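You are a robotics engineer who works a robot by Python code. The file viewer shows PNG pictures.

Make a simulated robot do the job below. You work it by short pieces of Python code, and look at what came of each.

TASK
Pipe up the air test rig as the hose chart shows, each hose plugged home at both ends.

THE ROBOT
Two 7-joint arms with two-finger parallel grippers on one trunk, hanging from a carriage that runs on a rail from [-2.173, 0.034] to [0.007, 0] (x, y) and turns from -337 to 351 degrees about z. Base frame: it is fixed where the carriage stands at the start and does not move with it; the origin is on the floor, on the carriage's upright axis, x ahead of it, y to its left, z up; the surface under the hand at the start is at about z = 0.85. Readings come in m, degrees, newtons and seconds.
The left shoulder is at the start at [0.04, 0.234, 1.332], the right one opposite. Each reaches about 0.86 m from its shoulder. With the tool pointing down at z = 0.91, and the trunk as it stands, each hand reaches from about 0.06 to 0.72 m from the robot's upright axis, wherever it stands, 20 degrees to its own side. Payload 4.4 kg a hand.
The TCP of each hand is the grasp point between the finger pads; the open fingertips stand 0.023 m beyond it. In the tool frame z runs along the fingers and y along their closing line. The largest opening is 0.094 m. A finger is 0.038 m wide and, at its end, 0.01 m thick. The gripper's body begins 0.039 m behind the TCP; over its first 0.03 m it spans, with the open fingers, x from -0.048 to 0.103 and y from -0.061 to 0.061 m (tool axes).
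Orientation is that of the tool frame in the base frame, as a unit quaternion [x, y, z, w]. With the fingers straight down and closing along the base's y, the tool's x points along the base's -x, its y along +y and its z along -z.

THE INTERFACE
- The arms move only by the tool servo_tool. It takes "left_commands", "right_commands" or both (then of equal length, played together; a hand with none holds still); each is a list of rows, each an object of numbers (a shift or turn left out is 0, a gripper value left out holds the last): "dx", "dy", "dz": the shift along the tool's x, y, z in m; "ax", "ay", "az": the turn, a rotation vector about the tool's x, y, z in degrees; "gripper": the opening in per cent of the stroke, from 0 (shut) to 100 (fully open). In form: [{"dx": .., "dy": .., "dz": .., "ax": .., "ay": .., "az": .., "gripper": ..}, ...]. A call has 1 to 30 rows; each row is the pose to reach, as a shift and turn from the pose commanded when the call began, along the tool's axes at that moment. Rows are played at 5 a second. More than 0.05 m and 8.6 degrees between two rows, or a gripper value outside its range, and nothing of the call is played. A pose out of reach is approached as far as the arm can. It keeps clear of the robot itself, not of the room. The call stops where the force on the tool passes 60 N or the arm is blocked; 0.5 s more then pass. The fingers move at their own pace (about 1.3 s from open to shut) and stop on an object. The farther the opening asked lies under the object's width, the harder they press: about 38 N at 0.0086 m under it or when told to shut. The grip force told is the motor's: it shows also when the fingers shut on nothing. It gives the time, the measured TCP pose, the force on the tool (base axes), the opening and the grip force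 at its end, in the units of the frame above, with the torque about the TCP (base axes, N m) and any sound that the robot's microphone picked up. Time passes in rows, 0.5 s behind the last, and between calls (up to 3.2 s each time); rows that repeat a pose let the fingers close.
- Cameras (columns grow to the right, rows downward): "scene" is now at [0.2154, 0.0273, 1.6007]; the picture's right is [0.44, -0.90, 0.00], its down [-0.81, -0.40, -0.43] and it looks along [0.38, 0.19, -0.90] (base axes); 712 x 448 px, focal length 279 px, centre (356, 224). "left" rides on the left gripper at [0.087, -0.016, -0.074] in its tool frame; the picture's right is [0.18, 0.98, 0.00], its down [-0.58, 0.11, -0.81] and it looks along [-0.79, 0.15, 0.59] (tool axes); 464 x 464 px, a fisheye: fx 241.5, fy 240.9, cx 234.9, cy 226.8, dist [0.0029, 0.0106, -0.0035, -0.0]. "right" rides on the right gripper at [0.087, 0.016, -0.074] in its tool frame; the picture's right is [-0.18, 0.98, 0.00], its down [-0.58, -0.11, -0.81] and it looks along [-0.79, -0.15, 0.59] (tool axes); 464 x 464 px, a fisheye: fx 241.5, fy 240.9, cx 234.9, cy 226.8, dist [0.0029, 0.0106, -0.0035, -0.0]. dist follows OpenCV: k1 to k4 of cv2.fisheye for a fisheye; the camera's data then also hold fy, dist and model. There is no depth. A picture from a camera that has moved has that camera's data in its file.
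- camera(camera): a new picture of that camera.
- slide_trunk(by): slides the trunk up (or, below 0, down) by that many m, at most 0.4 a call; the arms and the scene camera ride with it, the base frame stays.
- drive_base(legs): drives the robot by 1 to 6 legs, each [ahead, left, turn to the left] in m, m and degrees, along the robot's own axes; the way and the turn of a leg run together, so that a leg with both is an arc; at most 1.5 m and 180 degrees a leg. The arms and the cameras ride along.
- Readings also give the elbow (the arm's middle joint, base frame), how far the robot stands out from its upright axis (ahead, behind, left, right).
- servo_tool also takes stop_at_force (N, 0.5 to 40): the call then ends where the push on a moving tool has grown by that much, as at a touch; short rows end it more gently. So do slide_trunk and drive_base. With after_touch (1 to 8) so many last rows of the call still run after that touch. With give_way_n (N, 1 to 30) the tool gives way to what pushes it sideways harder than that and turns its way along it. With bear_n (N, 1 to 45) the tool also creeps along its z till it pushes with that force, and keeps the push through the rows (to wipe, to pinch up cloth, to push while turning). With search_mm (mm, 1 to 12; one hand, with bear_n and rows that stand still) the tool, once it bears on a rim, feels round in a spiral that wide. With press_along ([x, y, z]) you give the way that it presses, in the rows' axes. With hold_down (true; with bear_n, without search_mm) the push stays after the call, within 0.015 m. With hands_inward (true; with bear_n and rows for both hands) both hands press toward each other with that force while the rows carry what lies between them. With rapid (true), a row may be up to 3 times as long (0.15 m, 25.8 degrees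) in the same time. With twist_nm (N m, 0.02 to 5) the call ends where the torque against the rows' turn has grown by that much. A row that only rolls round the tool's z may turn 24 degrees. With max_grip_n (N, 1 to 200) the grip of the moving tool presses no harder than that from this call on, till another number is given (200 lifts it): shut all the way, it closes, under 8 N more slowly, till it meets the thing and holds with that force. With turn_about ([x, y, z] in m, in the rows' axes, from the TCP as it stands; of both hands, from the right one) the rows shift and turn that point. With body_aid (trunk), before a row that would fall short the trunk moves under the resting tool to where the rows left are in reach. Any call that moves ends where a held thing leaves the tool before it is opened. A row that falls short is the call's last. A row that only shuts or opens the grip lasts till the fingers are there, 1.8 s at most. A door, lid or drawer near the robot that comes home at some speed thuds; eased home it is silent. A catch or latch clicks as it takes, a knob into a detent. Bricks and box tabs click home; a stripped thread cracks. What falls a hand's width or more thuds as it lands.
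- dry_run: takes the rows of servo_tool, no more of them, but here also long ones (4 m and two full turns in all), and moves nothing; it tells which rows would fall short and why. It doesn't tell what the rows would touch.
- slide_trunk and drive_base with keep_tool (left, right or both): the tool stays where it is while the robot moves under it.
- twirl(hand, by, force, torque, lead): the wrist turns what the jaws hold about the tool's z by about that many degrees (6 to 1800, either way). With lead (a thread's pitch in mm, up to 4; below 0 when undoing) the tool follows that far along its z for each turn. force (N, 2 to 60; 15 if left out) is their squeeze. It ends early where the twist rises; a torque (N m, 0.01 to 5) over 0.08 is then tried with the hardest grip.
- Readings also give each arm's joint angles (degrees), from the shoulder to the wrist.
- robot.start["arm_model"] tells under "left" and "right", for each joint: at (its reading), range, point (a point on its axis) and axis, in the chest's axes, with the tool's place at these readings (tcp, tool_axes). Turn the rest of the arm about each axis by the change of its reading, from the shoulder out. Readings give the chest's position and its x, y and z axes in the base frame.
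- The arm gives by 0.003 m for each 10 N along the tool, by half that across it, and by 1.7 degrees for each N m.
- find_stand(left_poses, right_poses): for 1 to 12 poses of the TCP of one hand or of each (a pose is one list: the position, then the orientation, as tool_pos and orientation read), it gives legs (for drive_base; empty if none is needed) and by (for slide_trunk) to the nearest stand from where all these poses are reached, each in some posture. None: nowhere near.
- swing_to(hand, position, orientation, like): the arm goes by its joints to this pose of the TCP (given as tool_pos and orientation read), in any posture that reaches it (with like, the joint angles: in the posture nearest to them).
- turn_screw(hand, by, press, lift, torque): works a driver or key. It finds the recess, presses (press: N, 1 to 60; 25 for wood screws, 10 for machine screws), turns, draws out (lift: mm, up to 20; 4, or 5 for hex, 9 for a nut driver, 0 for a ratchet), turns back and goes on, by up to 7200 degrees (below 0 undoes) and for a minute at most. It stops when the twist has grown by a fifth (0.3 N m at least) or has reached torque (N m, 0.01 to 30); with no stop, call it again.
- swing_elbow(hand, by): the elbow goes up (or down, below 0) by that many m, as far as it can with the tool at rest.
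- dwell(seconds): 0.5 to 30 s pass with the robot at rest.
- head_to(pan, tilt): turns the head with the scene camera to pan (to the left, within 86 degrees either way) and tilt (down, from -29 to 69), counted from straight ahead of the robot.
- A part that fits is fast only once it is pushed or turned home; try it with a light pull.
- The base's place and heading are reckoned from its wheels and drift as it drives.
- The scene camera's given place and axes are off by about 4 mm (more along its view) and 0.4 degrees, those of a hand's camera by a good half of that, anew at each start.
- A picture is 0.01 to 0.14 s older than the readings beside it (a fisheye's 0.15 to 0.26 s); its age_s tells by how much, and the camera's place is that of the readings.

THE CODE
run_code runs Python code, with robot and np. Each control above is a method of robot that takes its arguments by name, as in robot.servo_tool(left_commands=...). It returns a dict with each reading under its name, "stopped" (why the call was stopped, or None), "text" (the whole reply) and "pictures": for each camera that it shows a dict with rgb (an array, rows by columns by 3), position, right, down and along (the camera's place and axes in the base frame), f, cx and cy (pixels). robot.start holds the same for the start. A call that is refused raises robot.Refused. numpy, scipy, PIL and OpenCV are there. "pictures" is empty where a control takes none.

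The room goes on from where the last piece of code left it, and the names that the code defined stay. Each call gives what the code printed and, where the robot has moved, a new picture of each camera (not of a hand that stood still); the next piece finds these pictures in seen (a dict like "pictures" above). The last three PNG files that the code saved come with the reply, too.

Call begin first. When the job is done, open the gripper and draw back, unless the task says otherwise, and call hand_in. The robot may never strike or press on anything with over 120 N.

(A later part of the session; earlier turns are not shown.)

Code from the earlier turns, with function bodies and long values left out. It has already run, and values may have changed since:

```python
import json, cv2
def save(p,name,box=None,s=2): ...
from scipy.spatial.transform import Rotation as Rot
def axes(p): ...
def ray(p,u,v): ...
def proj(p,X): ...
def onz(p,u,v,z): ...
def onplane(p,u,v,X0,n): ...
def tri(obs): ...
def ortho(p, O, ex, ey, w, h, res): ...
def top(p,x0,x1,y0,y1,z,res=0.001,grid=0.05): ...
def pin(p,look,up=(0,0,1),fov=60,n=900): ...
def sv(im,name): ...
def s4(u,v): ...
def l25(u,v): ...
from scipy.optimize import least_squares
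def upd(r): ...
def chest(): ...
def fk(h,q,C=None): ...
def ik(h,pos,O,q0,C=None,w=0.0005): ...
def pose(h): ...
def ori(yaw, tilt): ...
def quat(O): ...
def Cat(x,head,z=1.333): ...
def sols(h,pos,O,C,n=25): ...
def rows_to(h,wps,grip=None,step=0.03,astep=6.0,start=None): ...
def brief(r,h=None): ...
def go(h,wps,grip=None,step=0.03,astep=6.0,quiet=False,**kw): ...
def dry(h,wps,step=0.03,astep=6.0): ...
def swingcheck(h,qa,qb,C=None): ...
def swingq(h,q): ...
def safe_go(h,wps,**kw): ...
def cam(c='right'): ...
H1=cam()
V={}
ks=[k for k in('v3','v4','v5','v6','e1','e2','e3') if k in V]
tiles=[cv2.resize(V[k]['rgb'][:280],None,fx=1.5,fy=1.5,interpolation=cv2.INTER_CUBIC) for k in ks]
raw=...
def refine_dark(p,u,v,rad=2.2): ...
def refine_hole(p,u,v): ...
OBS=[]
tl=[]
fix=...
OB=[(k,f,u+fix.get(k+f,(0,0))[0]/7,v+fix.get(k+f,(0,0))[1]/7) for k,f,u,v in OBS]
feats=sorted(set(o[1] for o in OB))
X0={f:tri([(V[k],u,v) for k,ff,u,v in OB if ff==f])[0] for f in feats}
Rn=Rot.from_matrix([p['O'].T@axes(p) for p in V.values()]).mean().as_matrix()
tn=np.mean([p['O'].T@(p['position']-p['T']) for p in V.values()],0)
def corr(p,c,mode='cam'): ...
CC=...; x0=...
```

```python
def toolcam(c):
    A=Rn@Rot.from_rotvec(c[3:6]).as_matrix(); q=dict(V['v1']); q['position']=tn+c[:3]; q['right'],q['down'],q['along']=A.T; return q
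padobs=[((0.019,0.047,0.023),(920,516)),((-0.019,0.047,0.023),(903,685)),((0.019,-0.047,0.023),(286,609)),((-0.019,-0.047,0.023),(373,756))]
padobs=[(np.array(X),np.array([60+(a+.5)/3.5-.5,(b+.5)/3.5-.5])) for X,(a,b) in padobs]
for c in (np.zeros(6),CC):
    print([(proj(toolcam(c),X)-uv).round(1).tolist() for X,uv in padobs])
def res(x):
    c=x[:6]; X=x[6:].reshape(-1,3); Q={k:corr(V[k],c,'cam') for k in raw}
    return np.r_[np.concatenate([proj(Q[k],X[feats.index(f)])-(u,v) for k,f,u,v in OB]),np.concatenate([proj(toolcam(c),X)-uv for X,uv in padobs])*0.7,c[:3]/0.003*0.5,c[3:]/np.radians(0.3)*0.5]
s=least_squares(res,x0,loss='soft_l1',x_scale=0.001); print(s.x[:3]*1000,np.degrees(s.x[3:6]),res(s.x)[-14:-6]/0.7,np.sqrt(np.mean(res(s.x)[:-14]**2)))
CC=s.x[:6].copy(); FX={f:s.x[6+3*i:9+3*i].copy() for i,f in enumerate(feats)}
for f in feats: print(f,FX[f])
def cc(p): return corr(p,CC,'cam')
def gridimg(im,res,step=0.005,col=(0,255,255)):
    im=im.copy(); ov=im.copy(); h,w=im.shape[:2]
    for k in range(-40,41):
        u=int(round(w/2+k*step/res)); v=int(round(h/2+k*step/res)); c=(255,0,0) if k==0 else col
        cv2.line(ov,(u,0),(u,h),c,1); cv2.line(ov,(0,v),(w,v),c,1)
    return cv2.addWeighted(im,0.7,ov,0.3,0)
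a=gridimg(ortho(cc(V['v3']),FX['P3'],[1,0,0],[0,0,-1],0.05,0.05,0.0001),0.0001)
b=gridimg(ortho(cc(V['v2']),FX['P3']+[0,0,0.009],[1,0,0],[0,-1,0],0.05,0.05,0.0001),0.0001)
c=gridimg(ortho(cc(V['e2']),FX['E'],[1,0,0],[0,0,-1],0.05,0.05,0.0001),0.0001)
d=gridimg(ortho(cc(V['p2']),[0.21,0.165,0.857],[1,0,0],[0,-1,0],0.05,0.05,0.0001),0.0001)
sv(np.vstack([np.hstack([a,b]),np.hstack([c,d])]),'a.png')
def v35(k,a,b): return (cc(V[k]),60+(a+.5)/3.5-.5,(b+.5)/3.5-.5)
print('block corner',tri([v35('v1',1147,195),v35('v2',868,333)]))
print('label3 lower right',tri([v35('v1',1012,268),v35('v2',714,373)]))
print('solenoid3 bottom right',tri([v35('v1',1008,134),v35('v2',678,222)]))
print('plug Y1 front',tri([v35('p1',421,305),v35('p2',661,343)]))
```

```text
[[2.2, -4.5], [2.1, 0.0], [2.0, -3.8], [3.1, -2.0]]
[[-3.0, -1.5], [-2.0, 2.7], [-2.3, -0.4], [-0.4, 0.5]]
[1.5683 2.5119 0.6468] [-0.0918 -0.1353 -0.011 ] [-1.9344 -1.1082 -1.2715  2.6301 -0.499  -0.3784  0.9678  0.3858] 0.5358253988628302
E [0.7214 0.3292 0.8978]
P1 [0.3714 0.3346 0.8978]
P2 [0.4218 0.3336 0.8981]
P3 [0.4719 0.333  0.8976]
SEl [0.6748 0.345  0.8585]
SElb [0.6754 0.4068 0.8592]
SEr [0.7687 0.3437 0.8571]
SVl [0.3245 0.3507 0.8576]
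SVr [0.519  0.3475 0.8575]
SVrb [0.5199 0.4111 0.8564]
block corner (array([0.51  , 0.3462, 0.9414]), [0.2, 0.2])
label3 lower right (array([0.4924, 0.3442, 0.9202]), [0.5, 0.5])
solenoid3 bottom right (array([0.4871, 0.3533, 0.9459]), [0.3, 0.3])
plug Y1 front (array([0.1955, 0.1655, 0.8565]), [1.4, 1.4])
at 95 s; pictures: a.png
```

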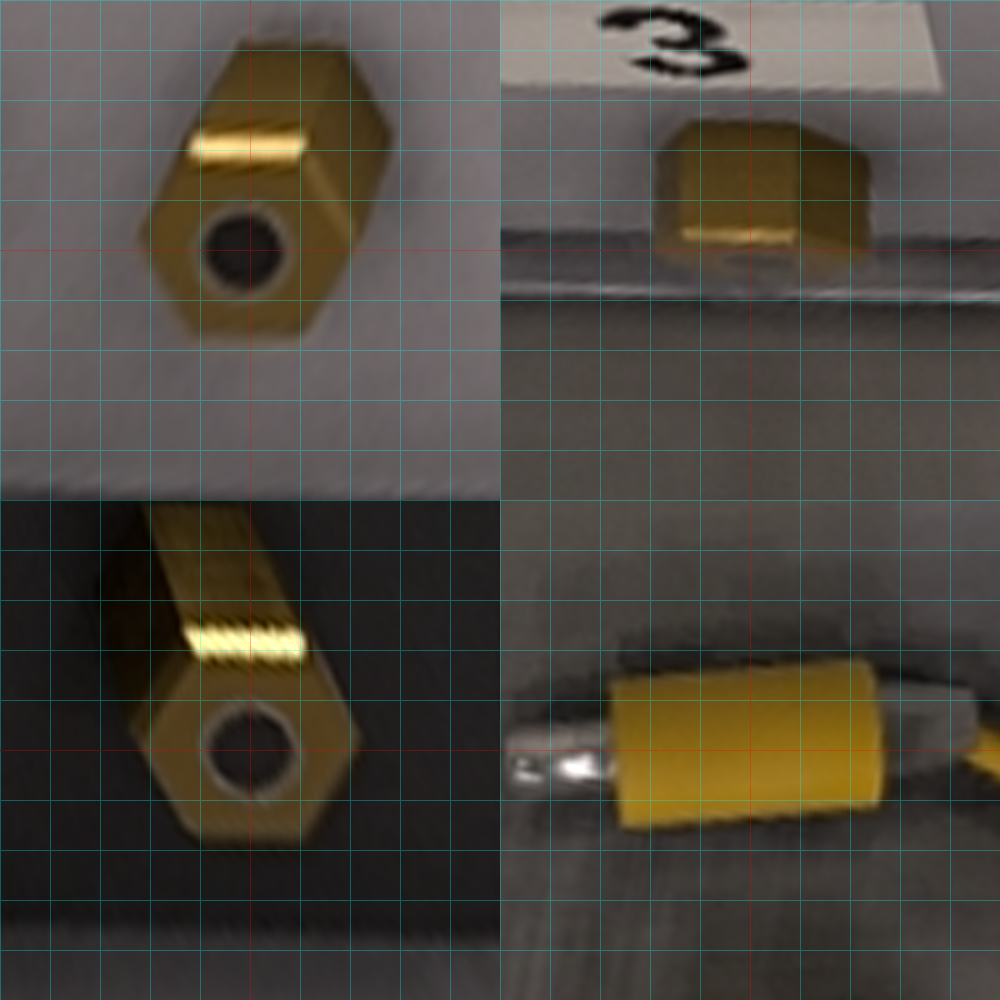

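```python
import pickle
def campose(p):
    O=axes(p)@Rn.T; return np.array(p['position'])-O@tn,O
CUR={}
def look():
    p=cam('right'); T,O=campose(p); CUR['T'],CUR['O']=T,O; q=cc(p); q['T'],q['O']=T,O; q['raw']=p
    return q
_pose0=pose
def mv(wps,grip=None,step=0.03,astep=6.0,check=True,quiet=False,hold=1,**kw):
    # right hand, start pose taken from the camera's (less noisy) pose
    if isinstance(wps,tuple): wps=[wps]
    look(); rows=rows_to('right',wps,grip,step,astep,start=(CUR['T'],CUR['O']))
    assert len(rows)<=30,len(rows)
    if check:
        d=robot.dry_run(right_commands=rows)
        if 'every row is in reach' not in d['text']: print('NOT MOVED:',d['text']); raise RuntimeError('reach')
    rows=(rows+[rows[-1]]*hold)[:30]
    r=upd(robot.servo_tool(right_commands=rows,**kw)); p=look()
    if not quiet: rep(r)
    return r,p
def hdg(O): 
    return np.degrees(np.arctan2(-O[0,1],O[1,1]))+180, np.degrees(np.arcsin(O[2,0])), np.degrees(np.arcsin(O[2,1]))
def rep(r):
    print('t',r['time_s'],'T',CUR['T'],'head/tilt/roll',np.round(hdg(CUR['O']),1),'F',r['right_wrist_force'],'M',r['right_moment'],'w',r['right_gripper_width'],'g',r['right_grasp_force'],'q',np.round(r['right_joint angles']).astype(int).tolist())
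    if r.get('stopped'): print('  STOPPED',r['stopped'])
    known=tuple(k+':' for k in robot.start)+('right joints allow','left joints allow')
    ex=[l for l in r['text'].split('\n') if l.strip() and not l.startswith(known)]
    if ex: print('  txt',ex)
def colmask(im,col):
    hsv=cv2.cvtColor(im.astype(np.uint8),cv2.COLOR_RGB2HSV).astype(int); h,s,v=hsv[...,0],hsv[...,1],hsv[...,2]
    if col=='blue': return (h>98)&(h<116)&(s>105)&(v>35)
    if col=='yellow': return (h>17)&(h<30)&(s>140)&(v>45)
    if col=='red': return ((h<7)|(h>172))&(s>130)&(v>35)
PL,PR,PN=0.0255,0.007,0.011
def dirv(head,pitch=0):
    a,b=np.radians(head),np.radians(pitch); return np.array([np.cos(a)*np.cos(b),np.sin(a)*np.cos(b),np.sin(b)])
def cylpts(c,d,L=None,R=None):
    L=PL if L is None else L; R=PR if R is None else R
    a=np.cross(d,[0.01,0.02,1]); a/=np.linalg.norm(a); b=np.cross(d,a); t=np.linspace(0,2*np.pi,48,endpoint=False)
    ring=R*(np.cos(t)[:,None]*a+np.sin(t)[:,None]*b); return np.vstack([c+d*L/2+ring,c-d*L/2+ring])
from scipy.spatial import ConvexHull
def sdist(P,pts):
    H=ConvexHull(P); return (pts@H.equations[:,:2].T+H.equations[:,2]).max(1),P[H.vertices]
def contour(p,X,col,half=45,up=4,opn=7):
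    u,v=np.round(proj(p,X)).astype(int); u0,v0=max(u-half,0),max(v-half,0)
    im=cv2.resize(p['rgb'][v0:v+half,u0:u+half].astype(np.uint8),None,fx=up,fy=up,interpolation=cv2.INTER_CUBIC)
    m=colmask(im,col).astype(np.uint8); m=cv2.morphologyEx(m,cv2.MORPH_CLOSE,np.ones((3,3),np.uint8)); m=cv2.morphologyEx(m,cv2.MORPH_OPEN,cv2.getStructuringElement(cv2.MORPH_ELLIPSE,(opn,opn)))
    dt=cv2.distanceTransform(m,cv2.DIST_L2,3); n,lab=cv2.connectedComponents(m); best=None
    for i in range(1,n):
        if dt[lab==i].max()<0.6*dt.max(): continue
        yy,xx=np.nonzero((lab==i)&(dt>0.7*dt[lab==i].max())); dd=np.hypot(xx.mean()-(u-u0)*up,yy.mean()-(v-v0)*up)
        if best is None or dd<best[0]: best=(dd,i)
    cs=cv2.findContours((lab==best[1]).astype(np.uint8),cv2.RETR_EXTERNAL,cv2.CHAIN_APPROX_NONE)[0][0][:,0,:]
    return (cs+0.5)/up-0.5+[u0,v0],(u0,v0,up,im)
def overlay(info,polys,pts=None,s=2):
    u0,v0,up,im=info; im=cv2.resize(im,None,fx=s,fy=s,interpolation=cv2.INTER_CUBIC); f=lambda P:np.round(((P-[u0,v0]+.5)*up*s-.5)*8).astype(np.int32)
    for P in polys: cv2.polylines(im,[f(P)],True,(0,255,0),1,cv2.LINE_AA,3)
    return im
def plugpolys(p,c,d):
    return [sdist(proj(p,cylpts(c,d)),np.zeros((1,2)))[1],sdist(proj(p,cylpts(c+d*(PL+PN)/2,d,PN,0.0033)),np.zeros((1,2)))[1]]
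ZT=0.850
def fit_table(p,xy,head,col,free=False,name='a.png'):
    X=np.r_[xy,ZT+PR]; pts,info=contour(p,X,col); m=pts.mean(0); X=onz(p,m[0],m[1],ZT+PR)
    def f(x): return sdist(proj(p,cylpts(np.r_[x[:2]/1000,ZT+PR],dirv(x[2]),*(x[3:5]/1000 if free else ()))),pts)[0]
    s=least_squares(f,np.r_[X[:2]*1000,head,[25,7] if free else []],loss='cauchy',f_scale=0.5,diff_step=1e-4)
    c=np.r_[s.x[:2]/1000,ZT+PR]; print('plug',col,c,'head %.1f'%s.x[2],s.x[3:],'med res %.2f'%np.median(abs(f(s.x))))
    if name: sv(overlay(info,plugpolys(p,c,dirv(s.x[2]))),name)
    return c,s.x[2]
for k in('p1','p2'):
    fit_table(cc(V[k]),[0.21,0.165],183,'yellow',True,None); fit_table(cc(V[k]),[0.213,0.127],183,'yellow',True,None)
cB,hB=fit_table(cc(V['p1']),[0.267,0.253],165,'blue',True)
r,p=mv([([0.52,0.21,0.97],ori(125,40)),([0.30,0.243,0.93],ori(hB,45))],grip=34)
cB,hB=fit_table(p,cB[:2],hB,'blue',True,'b.png')
```

```text
plug yellow [0.2071 0.1664 0.857 ] head 184.7 [25.596   7.6543] med res 0.26
plug yellow [0.2105 0.128  0.857 ] head 185.6 [25.4332  7.5082] med res 0.16
plug yellow [0.2095 0.1655 0.857 ] head 184.4 [25.9815  7.6492] med res 0.25
plug yellow [0.2125 0.1271 0.857 ] head 185.0 [25.5928  7.3851] med res 0.17
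plug blue [0.2625 0.2542 0.857 ] head 166.2 [24.2876  7.2013] med res 0.13
t 98.8 T [0.3005 0.2412 0.9306] head/tilt/roll [166.4  44.9   0.1] F [-0.1, -0.3, 0.0] M [0.02, 0.0, -0.02] w 0.032 g 0.1 q [54, 48, -102, 102, -73, 34, -78]
plug blue [0.2626 0.2538 0.857 ] head 166.1 [24.5311  6.9996] med res 0.12
at 99 s; pictures: scene, right, a.png, b.png
```

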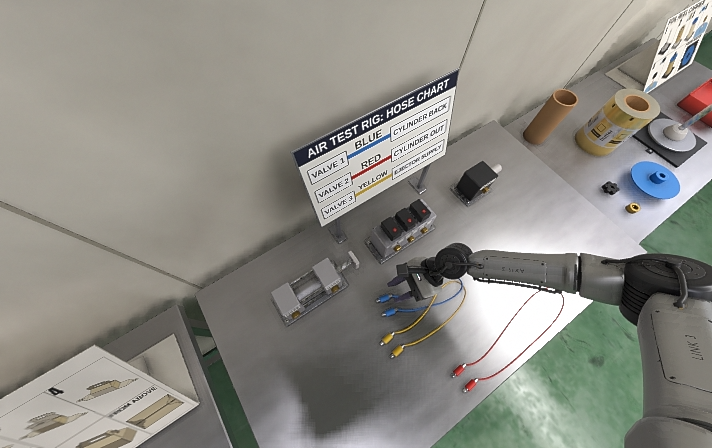

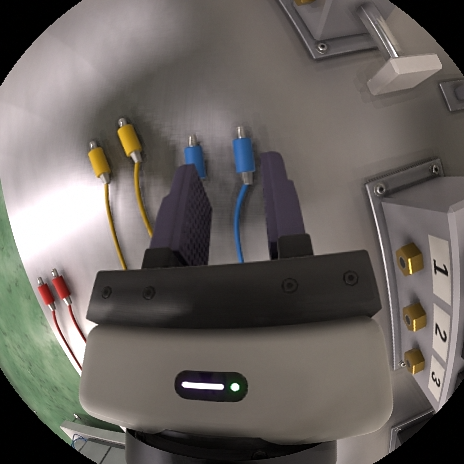

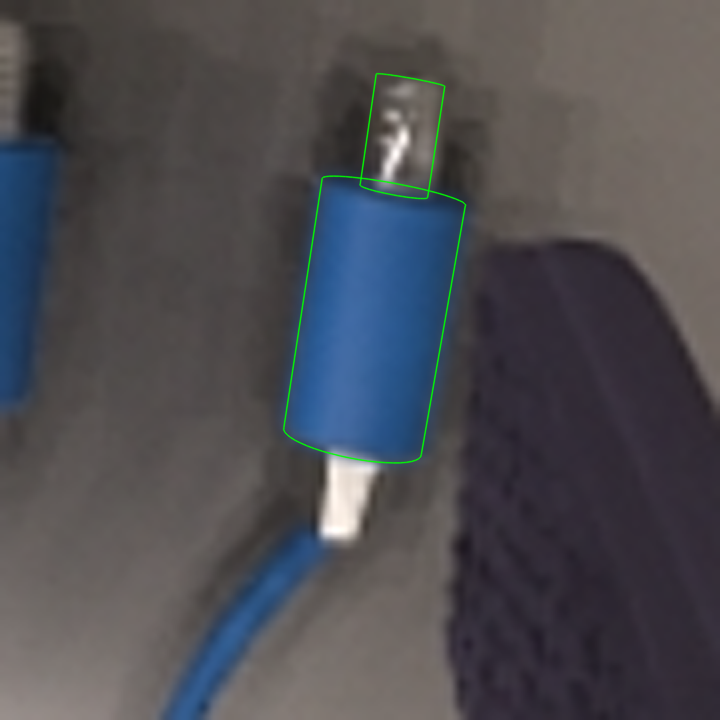

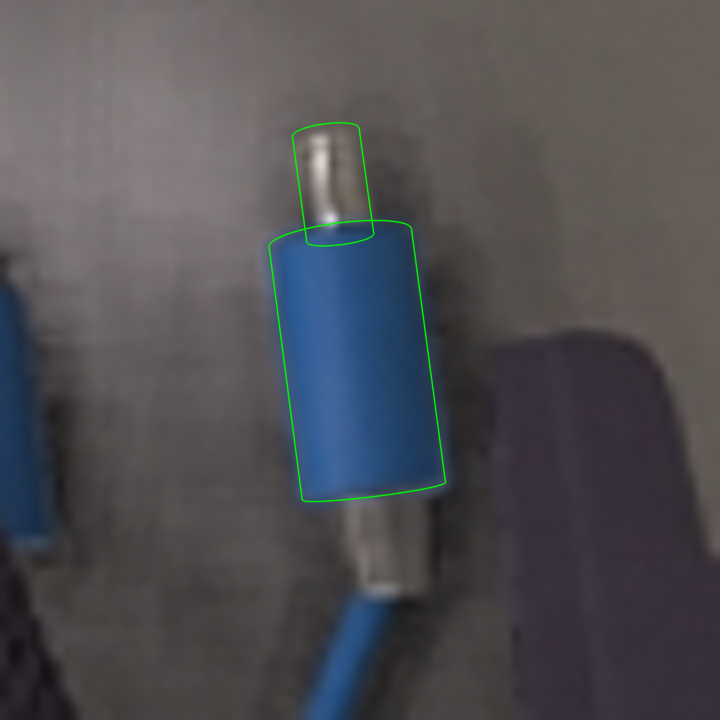

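```python
PL,PR=0.025,0.0072
def graspT(c,head,clear,back=0.0075,tilt=45):
    O=ori(head,tilt); L=np.r_[c[:2],ZT+clear]-dirv(head)*back
    return L-O@np.array([-0.019,0,0.023]),O
T,O=graspT(cB,hB,0.02); r,p=mv((T,O),step=0.02)
cB,hB=fit_table(p,cB[:2],hB,'blue',False,'a.png')
T,O=graspT(cB,hB,0.007); r,p=mv((T,O),step=0.005)
T,O=graspT(cB,hB,-0.005); r,p=mv((T,O),step=0.0007,stop_at_force=3,hold=0)
print('lowest corner',CUR['T']+CUR['O']@np.array([-0.019,0,0.023]))
r=robot.dwell(seconds=1); print(r['right_wrist_force'],r['right_moment'])
save(p,'b.png',(130,80,360,280),5)
```

```text
t 99.8 T [0.2734 0.2506 0.8991] head/tilt/roll [166.   45.1  -0.3] F [0.6, 0.3, 0.9] M [-0.03, 0.03, 0.0] w 0.032 g 0.0 q [51, 43, -103, 98, -75, 31, -77]
plug blue [0.2642 0.2538 0.8572] head 166.4 [] med res 0.20
t 100.9 T [0.2731 0.2536 0.8874] head/tilt/roll [166.6  45.    0.1] F [-0.3, 0.4, -0.2] M [-0.02, -0.04, 0.01] w 0.032 g 0.0 q [50, 42, -102, 95, -74, 32, -79]
t 104.4 T [0.2747 0.2509 0.8791] head/tilt/roll [166.1  44.9   0.2] F [0.8, 0.3, 1.0] M [-0.01, 0.01, 0.0] w 0.032 g 0.1 q [49, 42, -101, 94, -74, 31, -80]
  STOPPED stopped in row 15 (right hand): the force on the tool changed by as much as was asked; the commanded pose now lies on the row's line, as far along as the tool got
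  txt ["stopped in row 15 (right hand): the force on the tool changed by as much as was asked; the commanded pose now lies on the row's line, as far along as the tool got"]
lowest corner [0.272  0.2516 0.8494]
[-0.9, -0.1, 0.9] [0.02, 0.0, 0.04]
at 105 s; pictures: scene, right, a.png, b.png
```

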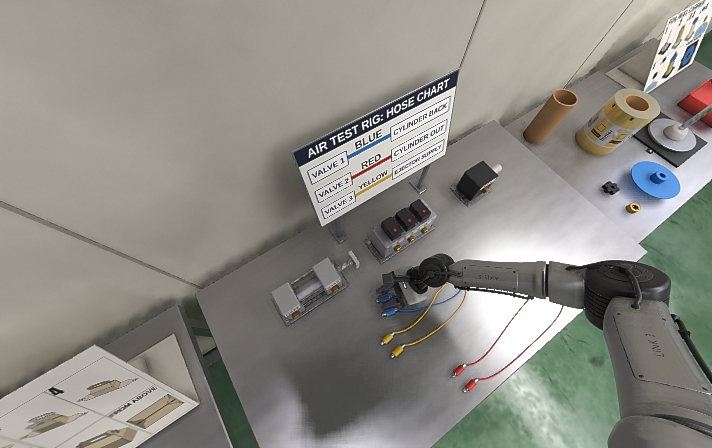

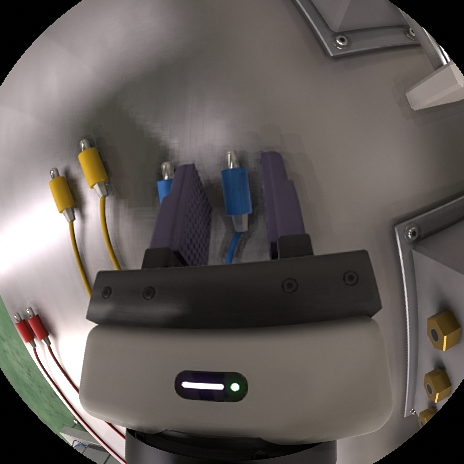

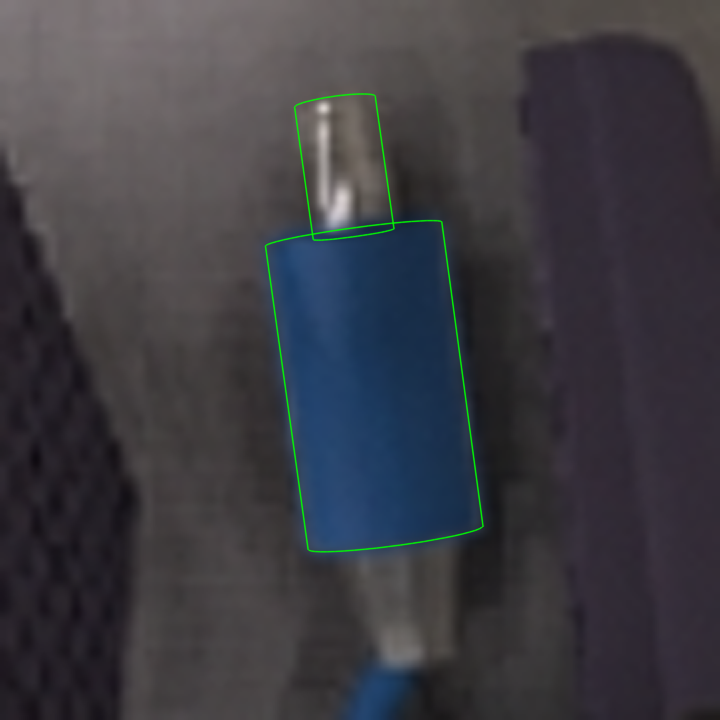

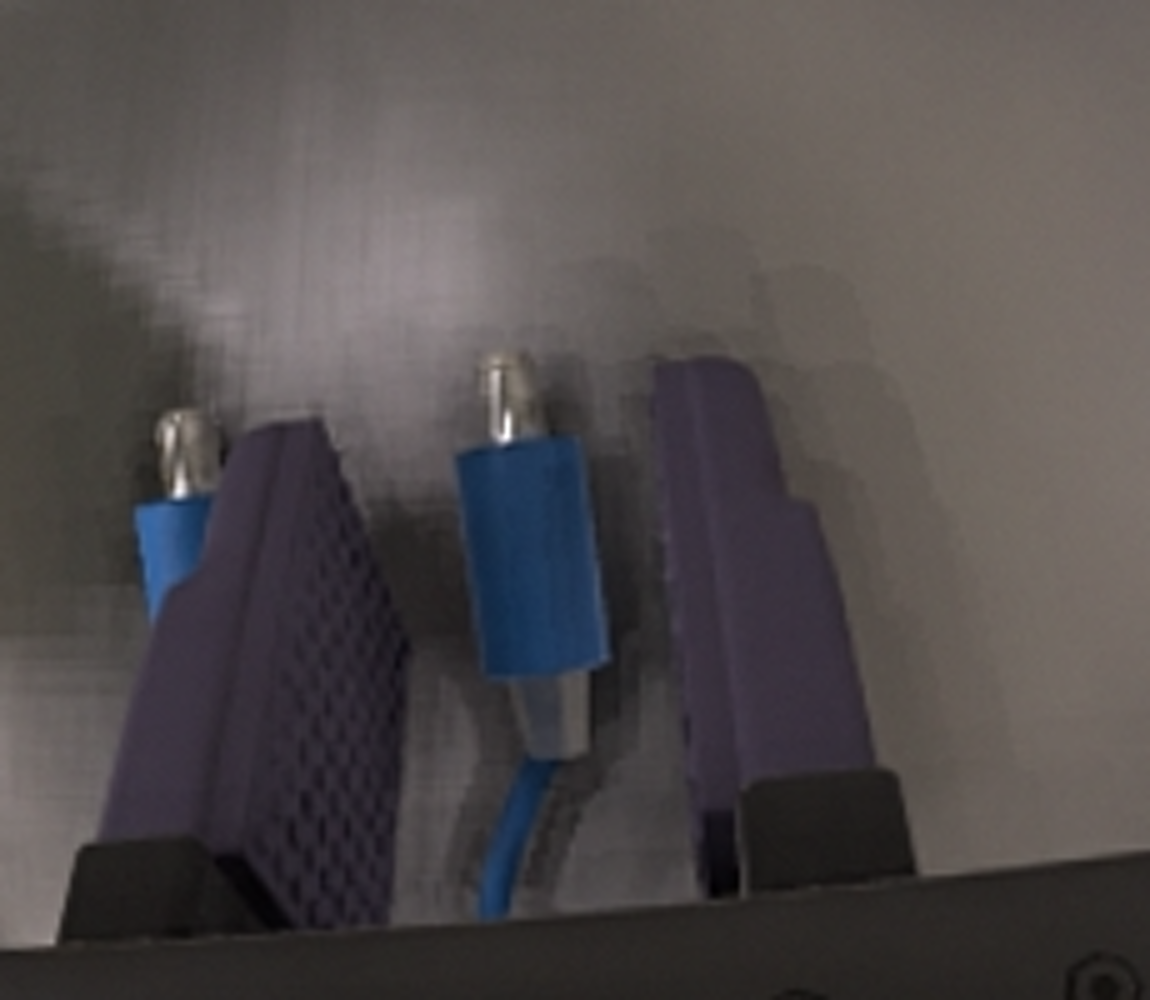

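```python
CMD={'T':CUR['T'].copy(),'O':CUR['O'].copy()}
def meas():
    p=look(); T2,O2=pose('right')
    Tm=0.6*CUR['T']+0.4*T2; Om=Rot.from_matrix([CUR['O'],O2]).mean().as_matrix()
    return p,Tm,Om
def setcam(p,T,O):
    q=dict(p); A=O@Rn@Rot.from_rotvec(CC[3:6]).as_matrix(); q['position']=T+O@(tn+CC[:3]); q['right'],q['down'],q['along']=A.T; q['T'],q['O']=T,O; return q
def sync(g=1.0):
    p,Tm,Om=meas(); e=Tm-CMD['T']; a=Rot.from_matrix(Om@CMD['O'].T).as_rotvec()
    CMD['T']=CMD['T']+g*e; CMD['O']=Rot.from_rotvec(g*a).as_matrix()@CMD['O']
    return p,e,np.degrees(a)
def mv(wps,grip=None,step=0.03,astep=6.0,check=True,quiet=False,hold=1,g=0.25,**kw):
    if isinstance(wps,tuple): wps=[wps]
    wps=[(np.array(a,float),b) for a,b in wps]
    rows=rows_to('right',wps,grip,step,astep,start=(CMD['T'],CMD['O']))
    assert len(rows)<=30,len(rows)
    if check:
        d=robot.dry_run(right_commands=rows)
        if 'every row is in reach' not in d['text']: print('NOT MOVED:',d['text']); raise RuntimeError('reach')
    rows=(rows+[rows[-1]]*hold)[:30]
    T0=CMD['T'].copy()
    r=upd(robot.servo_tool(right_commands=rows,**kw))
    CMD['T']=wps[-1][0].copy()
    for _,O in wps:
        if O is not None: CMD['O']=O.copy()
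    if r['stopped'] or 'out of reach' in r['text'] or 'bear_n' in kw:
        p,Tm,Om=meas()
        if len(wps)==1 and 'stop_at_force' in kw and np.linalg.norm(CMD['T']-T0)>1e-4 and 'line' in str(r['stopped']):
            d=(CMD['T']-T0)/np.linalg.norm(CMD['T']-T0); CMD['T']=T0+d*((Tm-T0)@d); p,e,a=sync(0)
        else: p,e,a=sync(1.0)
    else:
        p,e,a=sync(g)
        if np.linalg.norm(e)>0.0045 and np.linalg.norm(r['right_wrist_force'])<3: print('large pose error',e); p,e,a=sync(0.8)
    if not quiet: rep(r); print('   cmd',CMD['T'],'meas-cmd mm',(e*1000).round(1),'deg',a.round(1))
    return r,p
def rel(d,**kw): return mv((CMD['T']+np.array(d,float),None),**kw)
def grip(v,n=1,**kw):
    r=upd(robot.servo_tool(right_commands=[{'gripper':v}]*n,**kw)); p=look(); rep(r); return r,p
r,p=rel([0,0,0.0009],g=0.1)
r,p=grip(0,3)
G0=p
r,p=rel([0,0,0.03],step=0.006)
G1=p
save(G0,'a.png',(160,120,310,270),6); save(G1,'b.png',(160,120,310,270),6)
```

```text
t 105.8 T [0.2739 0.2517 0.88  ] head/tilt/roll [166.1  44.9   0.2] F [-0.1, -0.3, -0.2] M [0.01, -0.03, -0.04] w 0.032 g 0.1 q [49, 42, -102, 94, -74, 31, -80]
   cmd [0.2746 0.2509 0.8801] meas-cmd mm [-0.6  0.4  0.7] deg [ 0.  -0.1  0. ]
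t 107.2 T [0.2738 0.2517 0.8799] head/tilt/roll [166.1  44.9   0.2] F [0.6, -0.1, -0.2] M [-0.01, -0.03, 0.01] w 0.0133 g 37.9 q [49, 42, -102, 94, -74, 31, -80]
  txt ['left_mean force: [-0.09, 0.04, -0.07]', 'right_mean force: [0.2, 0.3, 0.12]']
t 108.8 T [0.2752 0.2492 0.9119] head/tilt/roll [166.1  44.9   0.2] F [-0.3, -0.6, 0.0] M [0.02, 0.0, -0.02] w 0.0133 g 37.8 q [52, 44, -102, 100, -76, 32, -74]
   cmd [0.2747 0.2504 0.9105] meas-cmd mm [ 0.3 -1.8  1.8] deg [ 0.  -0.1  0.1]
at 109 s; pictures: scene, right, a.png, b.png
```

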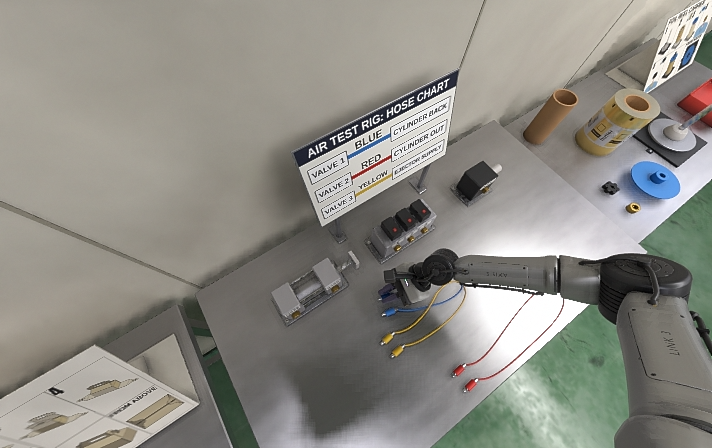

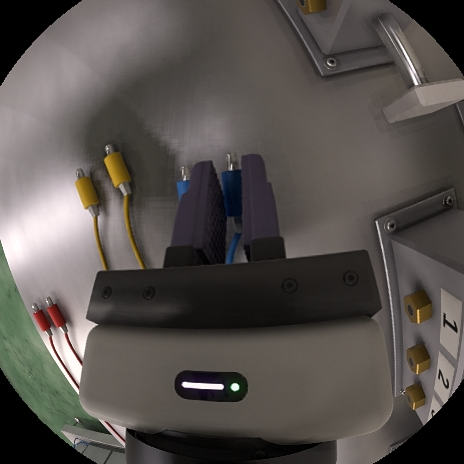

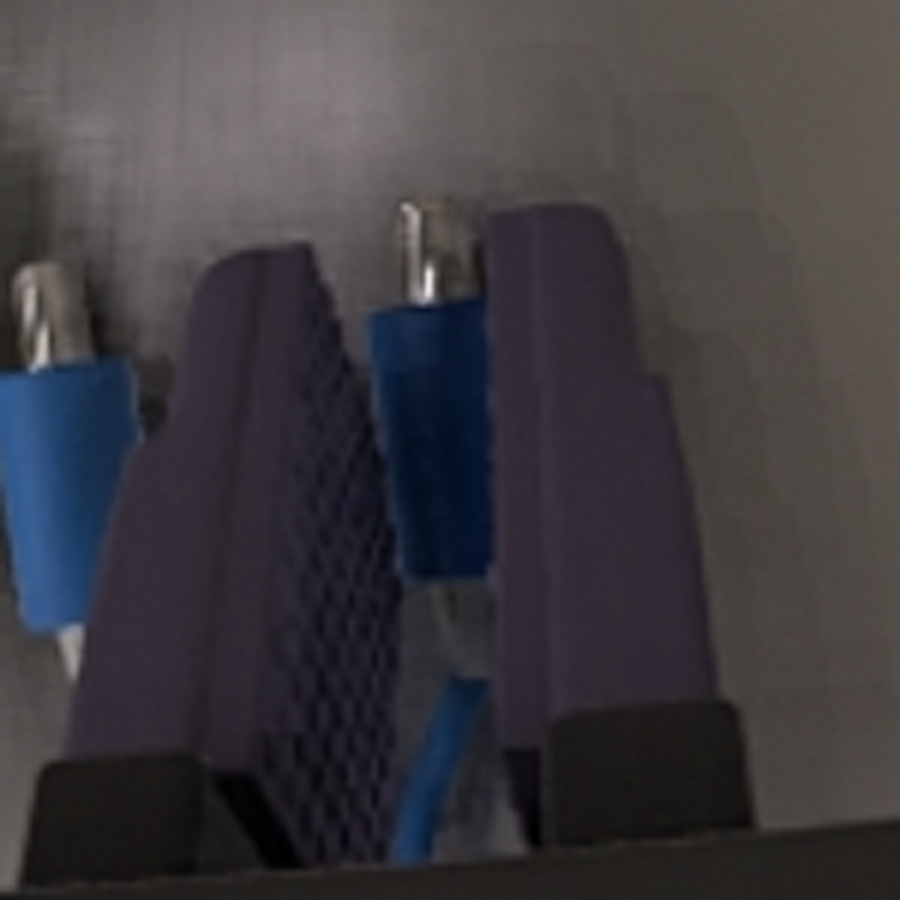

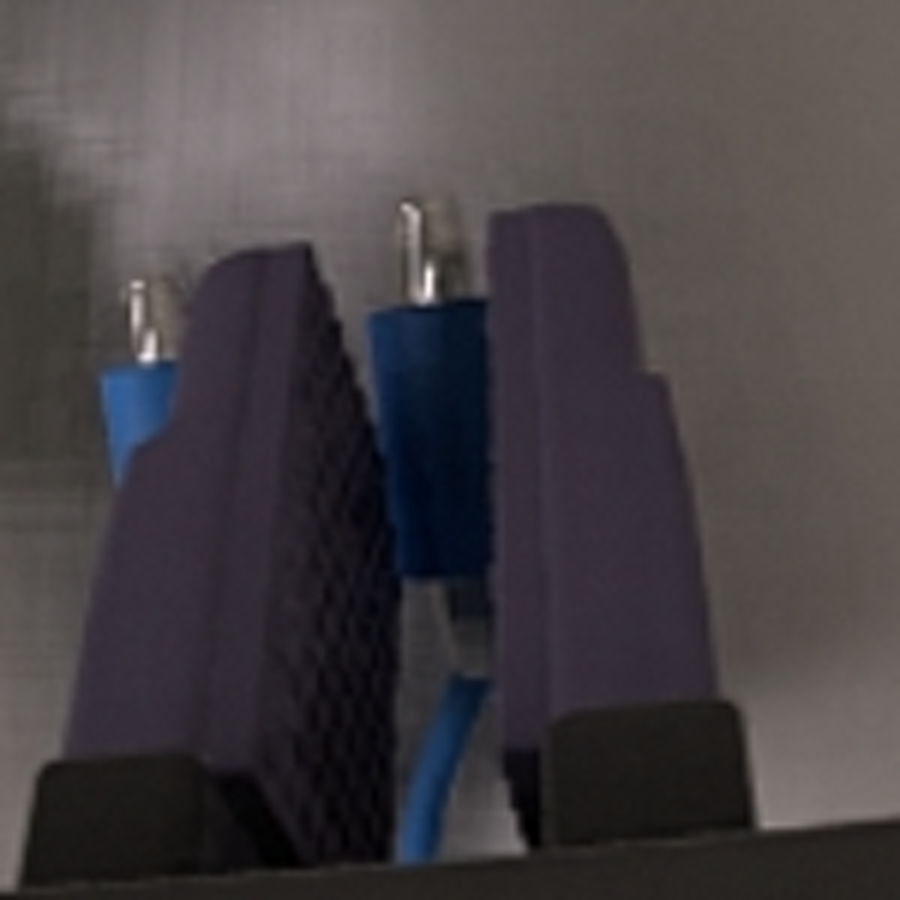

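```python
print(robot.dry_run(right_commands=rows_to('right',[([0.32,0.26,0.97],ori(155,45)),([0.46,0.27,0.97],ori(115,45)),([0.58,0.25,0.95],ori(70,45)),([0.67,0.17,0.93],ori(25,45)),([0.69,0.10,0.90],ori(0,45))],None,0.045,8,start=(CMD['T'],CMD['O'])))['text'])
r,p=mv([([0.32,0.26,0.97],ori(155,45)),([0.46,0.27,0.97],ori(115,45)),([0.58,0.25,0.95],ori(70,45))],step=0.015,astep=4)
S=cam('scene'); sv(top(S,0.1,0.8,-0.05,0.4,0.853,0.0006),'a.png')
```

```text
every row is in reach
t 115.1 T [0.5814 0.2493 0.9513] head/tilt/roll [69.9 44.8 -0. ] F [0.3, 0.4, -0.5] M [0.02, -0.02, -0.01] w 0.0133 g 38.2 q [21, 60, -54, 98, -159, 31, 49]
   cmd [0.5803 0.2499 0.9502] meas-cmd mm [ 1.3 -0.2  0.6] deg [-0.2  0.1 -0.1]
at 115 s; pictures: scene, right, a.png
```

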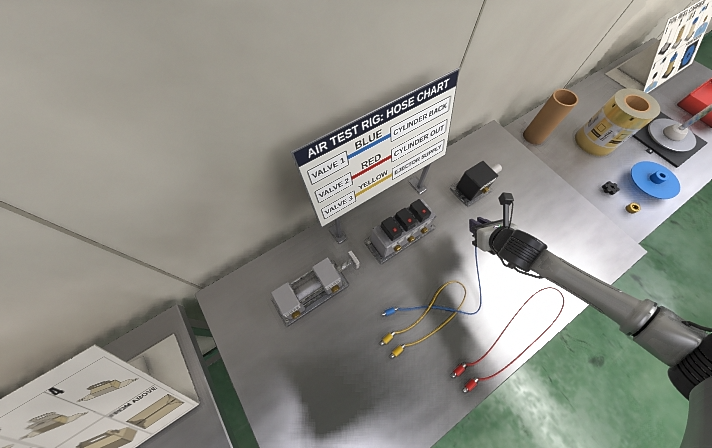

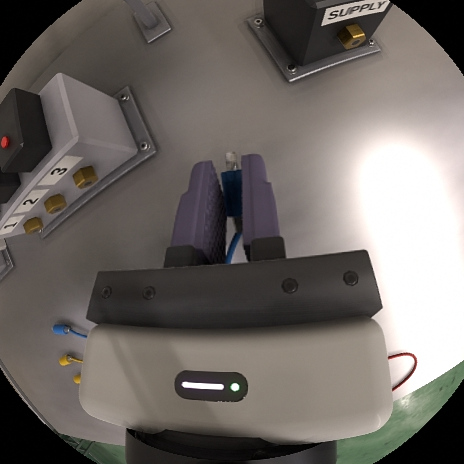

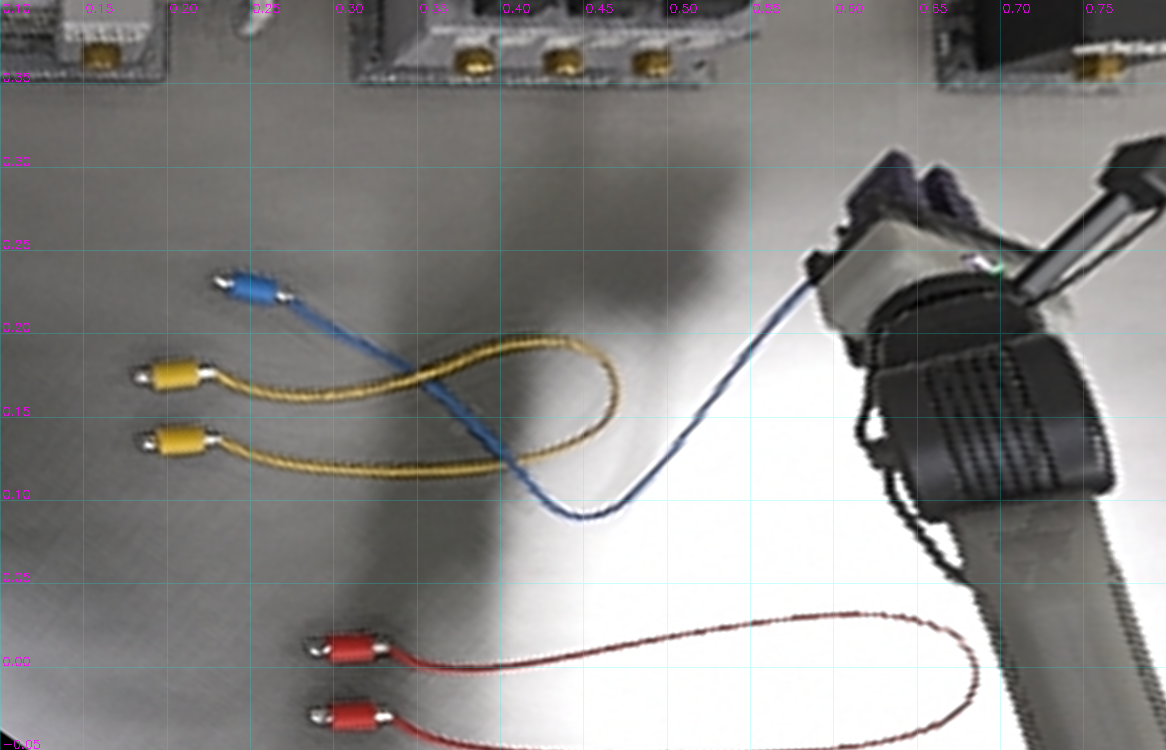

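```python
r,p=mv([([0.64,0.18,0.93],ori(45,45)),([0.665,0.125,0.892],ori(30,45))],step=0.012,astep=4)
r,p=rel([0,0,-0.015],step=0.001,stop_at_force=2.5,hold=0)
r,p=rel([0,0,0.001],g=0.1,quiet=True)
r,p=grip(34,3)
r,p=rel([-0.01,-0.005,0.05],step=0.01)
S=cam('scene'); sv(top(S,0.1,0.8,-0.05,0.4,0.853,0.0006),'a.png')
```

```text
NOT MOVED: right hand would fall short: row 9, 10, 11, 12, 13, 14 (row 9: joint 5 at its end (1 is at the shoulder); short by 0.012 m and 3.0 degrees; another posture of the arm reaches the last pose; with body_aid the robot looks for a place from which the rows are in reach)
Traceback (most recent call last):
  File "code28", line 2, in <module>
    r,p=mv([([0.64,0.18,0.93],ori(45,45)),([0.665,0.125,0.892],ori(30,45))],step=0.012,astep=4)
        ~~^^^^^^^^^^^^^^^^^^^^^^^^^^^^^^^^^^^^^^^^^^^^^^^^^^^^^^^^^^^^^^^^^^^^^^^^^^^^^^^^^^^^^
  File "code26", line 20, in mv
    if 'every row is in reach' not in d['text']: print('NOT MOVED:',d['text']); raise RuntimeError('reach')
                                                                                ^^^^^^^^^^^^^^^^^^^^^^^^^^^
RuntimeError: reach
at 115 s; pictures: scene
```

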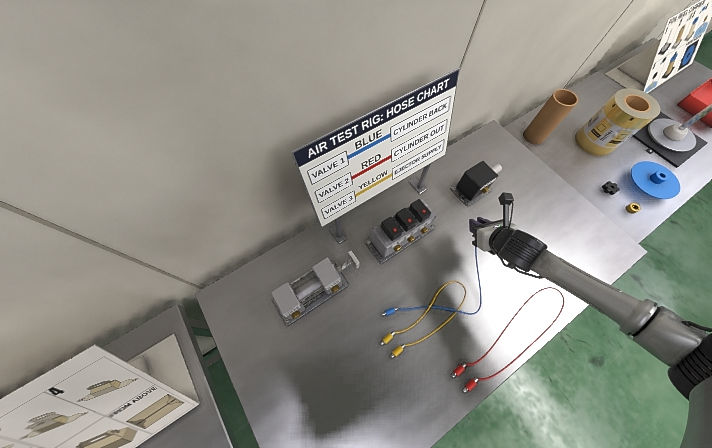

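```python
def dr(wps,step=0.012,astep=4): 
    rows=rows_to('right',[(np.array(a,float),b) for a,b in wps],None,step,astep,start=(CMD['T'],CMD['O']))
    t=robot.dry_run(right_commands=rows[:30])['text']; print(len(rows),t); return 'every row' in t
for h in (45,55,65,75):
    dr([([0.65,0.18,0.93],ori((70+h)/2,45)),([0.665,0.14,0.88],ori(h,45))])
```

```text
15 every row is in reach
15 every row is in reach
15 every row is in reach
15 every row is in reach
at 115 s; pictures: scene
```

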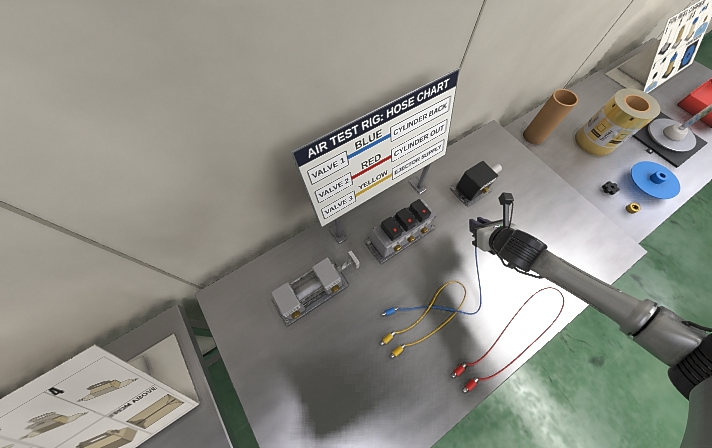

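```python
r,p=mv([([0.64,0.19,0.93],ori(65,45)),([0.655,0.15,0.889],ori(60,45))],step=0.012,astep=4)
r,p=rel([0,0,-0.013],step=0.0008,stop_at_force=2.5,hold=0)
r,p=rel([0,0,0.001],g=0.1,quiet=True)
r,p=grip(34,3)
r,p=rel([0,0,0.05],step=0.01)
S=cam('scene'); sv(top(S,0.1,0.8,-0.05,0.4,0.853,0.0006),'a.png')
```

```text
t 118.2 T [0.654  0.1475 0.8896] head/tilt/roll [60.3 44.8 -0.1] F [0.2, 1.1, 0.1] M [-0.01, -0.02, 0.03] w 0.0133 g 37.8 q [-2, 57, -29, 86, -155, 21, 37]
   cmd [0.6548 0.1496 0.8892] meas-cmd mm [-0.6 -1.6  0.6] deg [-0.2  0.2  0.3]
t 121.4 T [0.6534 0.1496 0.8814] head/tilt/roll [60.3 44.8 -0.2] F [-0.3, 0.0, 0.7] M [0.02, -0.01, -0.01] w 0.0133 g 38.0 q [-4, 53, -23, 85, -150, 22, 28]
  STOPPED stopped in row 14 (right hand): the force on the tool changed by as much as was asked; the commanded pose now lies on the row's line, as far along as the tool got
  txt ["stopped in row 14 (right hand): the force on the tool changed by as much as was asked; the commanded pose now lies on the row's line, as far along as the tool got"]
   cmd [0.6548 0.1496 0.8814] meas-cmd mm [-1.   0.3  0. ] deg [-0.1  0.2  0.2]
t 123.3 T [0.6539 0.1495 0.8814] head/tilt/roll [60.4 44.8 -0.1] F [0.2, -0.3, 0.0] M [-0.01, -0.01, -0.01] w 0.0316 g 0.0 q [-4, 53, -23, 85, -150, 22, 28]
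  txt ['left_mean force: [-0.13, 0.04, -0.1]', 'right_mean force: [-0.05, 0.07, 0.03]']
t 124.9 T [0.652  0.149  0.9311] head/tilt/roll [60.3 44.7 -0. ] F [0.7, 0.0, -0.3] M [0.01, 0.01, -0.02] w 0.0316 g 0.1 q [-7, 57, -18, 94, -149, 28, 30]
   cmd [0.6543 0.1497 0.9321] meas-cmd mm [-2.2  0.3 -1. ] deg [-0.2  0.2  0.2]
at 125 s; pictures: scene, right, a.png
```

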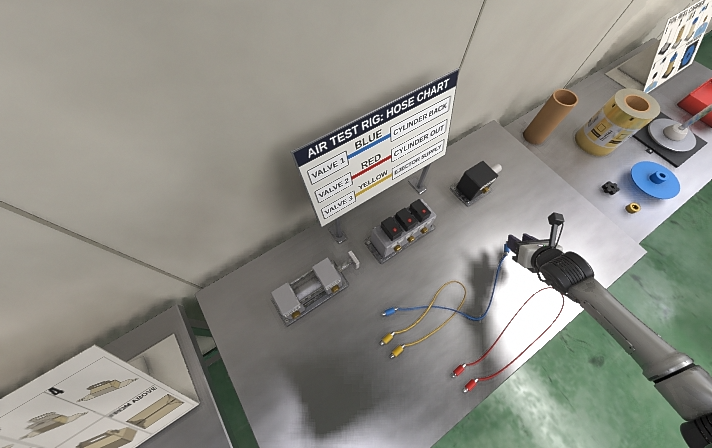

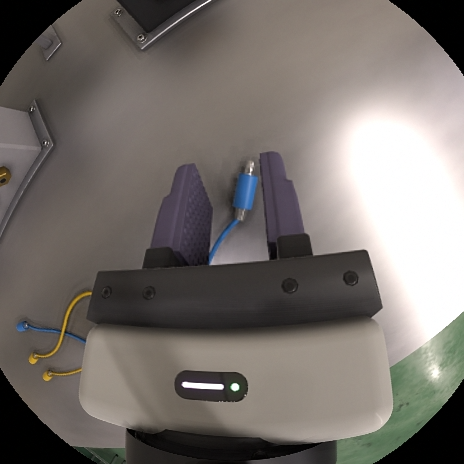

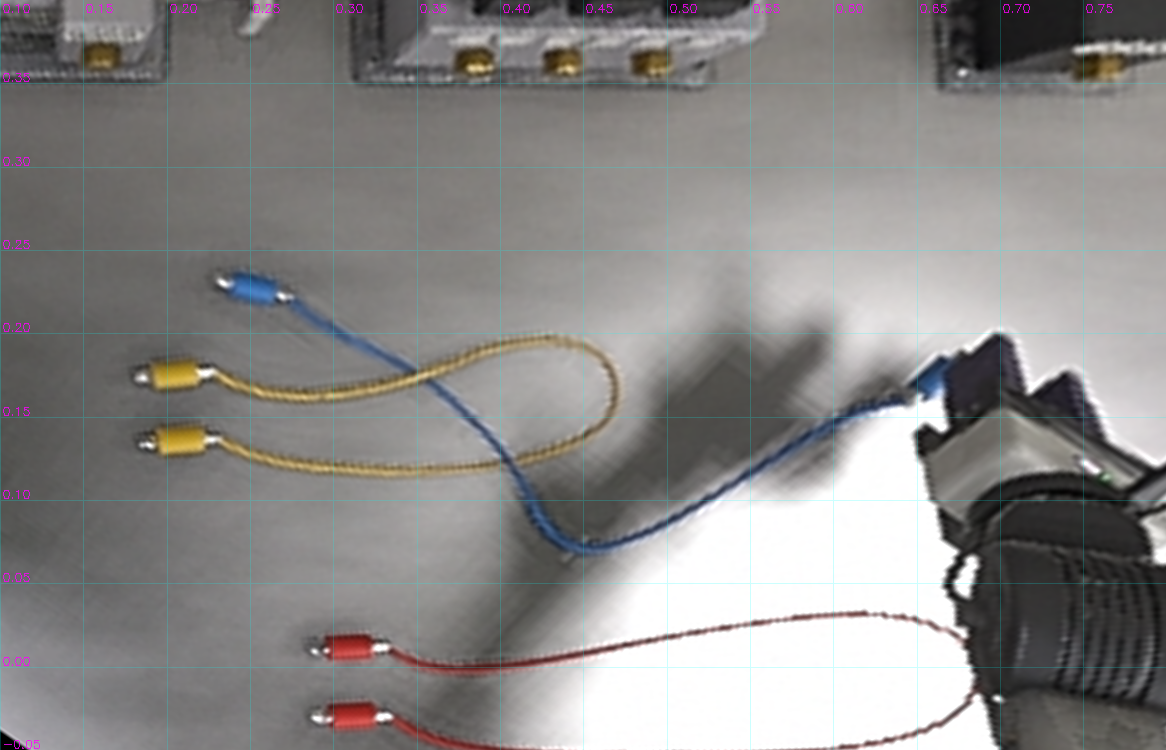

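```python
def cur(p): return setcam(p,CMD['T'],CMD['O'])
def hover(xy,head,col,via=[],name='a.png'):
    T,O=graspT(np.r_[xy,0],head,0.035)
    r,p=mv(list(via)+[(T,O)],grip=34,step=0.03,astep=6,g=0.4)
    c,h=fit_table(cur(p),xy,head,col,False,name); return c,h
def pick(c,h,col,back=0.0075,lift=0.03):
    T,O=graspT(c,h,0.018,back); r,p=mv((T,O),step=0.01,quiet=True)
    c,h=fit_table(cur(p),c[:2],h,col,False,None)
    T,O=graspT(c,h,0.005,back); r,p=mv((T,O),step=0.004,quiet=True,g=0.1)
    r,p=rel([0,0,-0.010],step=0.0007,stop_at_force=3,hold=0)
    low=(CMD['T']+CMD['O']@np.array([-0.019,0,0.023]))[2]; print('lowest corner z',low)
    assert r['stopped'] and abs(low-ZT)<0.0025
    r,p=rel([0,0,0.0008],g=0.1,quiet=True)
    c2,h2=fit_table(cur(p),c[:2],h,col,False,None)
    print('plug in tool before closing',CMD['O'].T@(c2-CMD['T']))
    r,p0=grip(0,3); assert 0.012<r['right_gripper_width']<0.0145
    r,p=rel([0,0,lift],step=0.006)
    return p0,p
def inhand(p,col,name='a.png'):
    q=toolcam(CC); q['rgb']=p['rgb']
    d0=np.array([np.sqrt(.5),0,np.sqrt(.5)]); up=np.array([np.sqrt(.5),0,-np.sqrt(.5)])
    c0=np.array([-0.019,0,0.023])+d0*0.0075+up*(PR-0.0008)
    pts,info=contour(q,c0,col,half=40)
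    # drop points that lie on the near finger's edge
    keep=pts[:,0]<proj(q,np.array([0.019,0.0067,0.01]))[0]-2.0
    def f(x): return np.r_[sdist(proj(q,cylpts(c0+d0*x[0]/1000+np.array([0,x[1]/1000,0]),d0+np.array([0,np.radians(x[2]),0]))),pts[keep])[0],x[2]*0.5]
    s=least_squares(f,np.array([0.1,0.1,0.1]),loss='cauchy',f_scale=0.5,diff_step=1e-2)
    c=c0+d0*s.x[0]/1000+np.array([0,s.x[1]/1000,0]); print('in hand: along,side mm,yaw',s.x.round(2),'centre',c)
    if name: sv(overlay(info,plugpolys(q,c,d0)),name)
    return c,d0
inhand(G1,'blue','c.png')
r,p=mv([([0.56,0.18,0.97],ori(95,45)),([0.42,0.18,0.96],ori(140,45))],quiet=True)
c,h=hover([0.209,0.166],184.5,'yellow')
```

```text
in hand: along,side mm,yaw [1.   0.12 1.49] centre [-0.0085  0.0001  0.0245]
t 130.4 T [0.2223 0.1674 0.9116] head/tilt/roll [184.4  45.1   0.2] F [0.1, 0.8, 0.3] M [0.02, 0.02, 0.03] w 0.0316 g 0.1 q [26, 45, -76, 109, -96, 56, -79]
   cmd [0.2201 0.167  0.9135] meas-cmd mm [ 2.   0.5 -3.1] deg [ 0.2  0.1 -0. ]
plug yellow [0.2057 0.1649 0.8572] head 184.8 [] med res 0.52
at 130 s; pictures: scene, right, c.png, a.png
```

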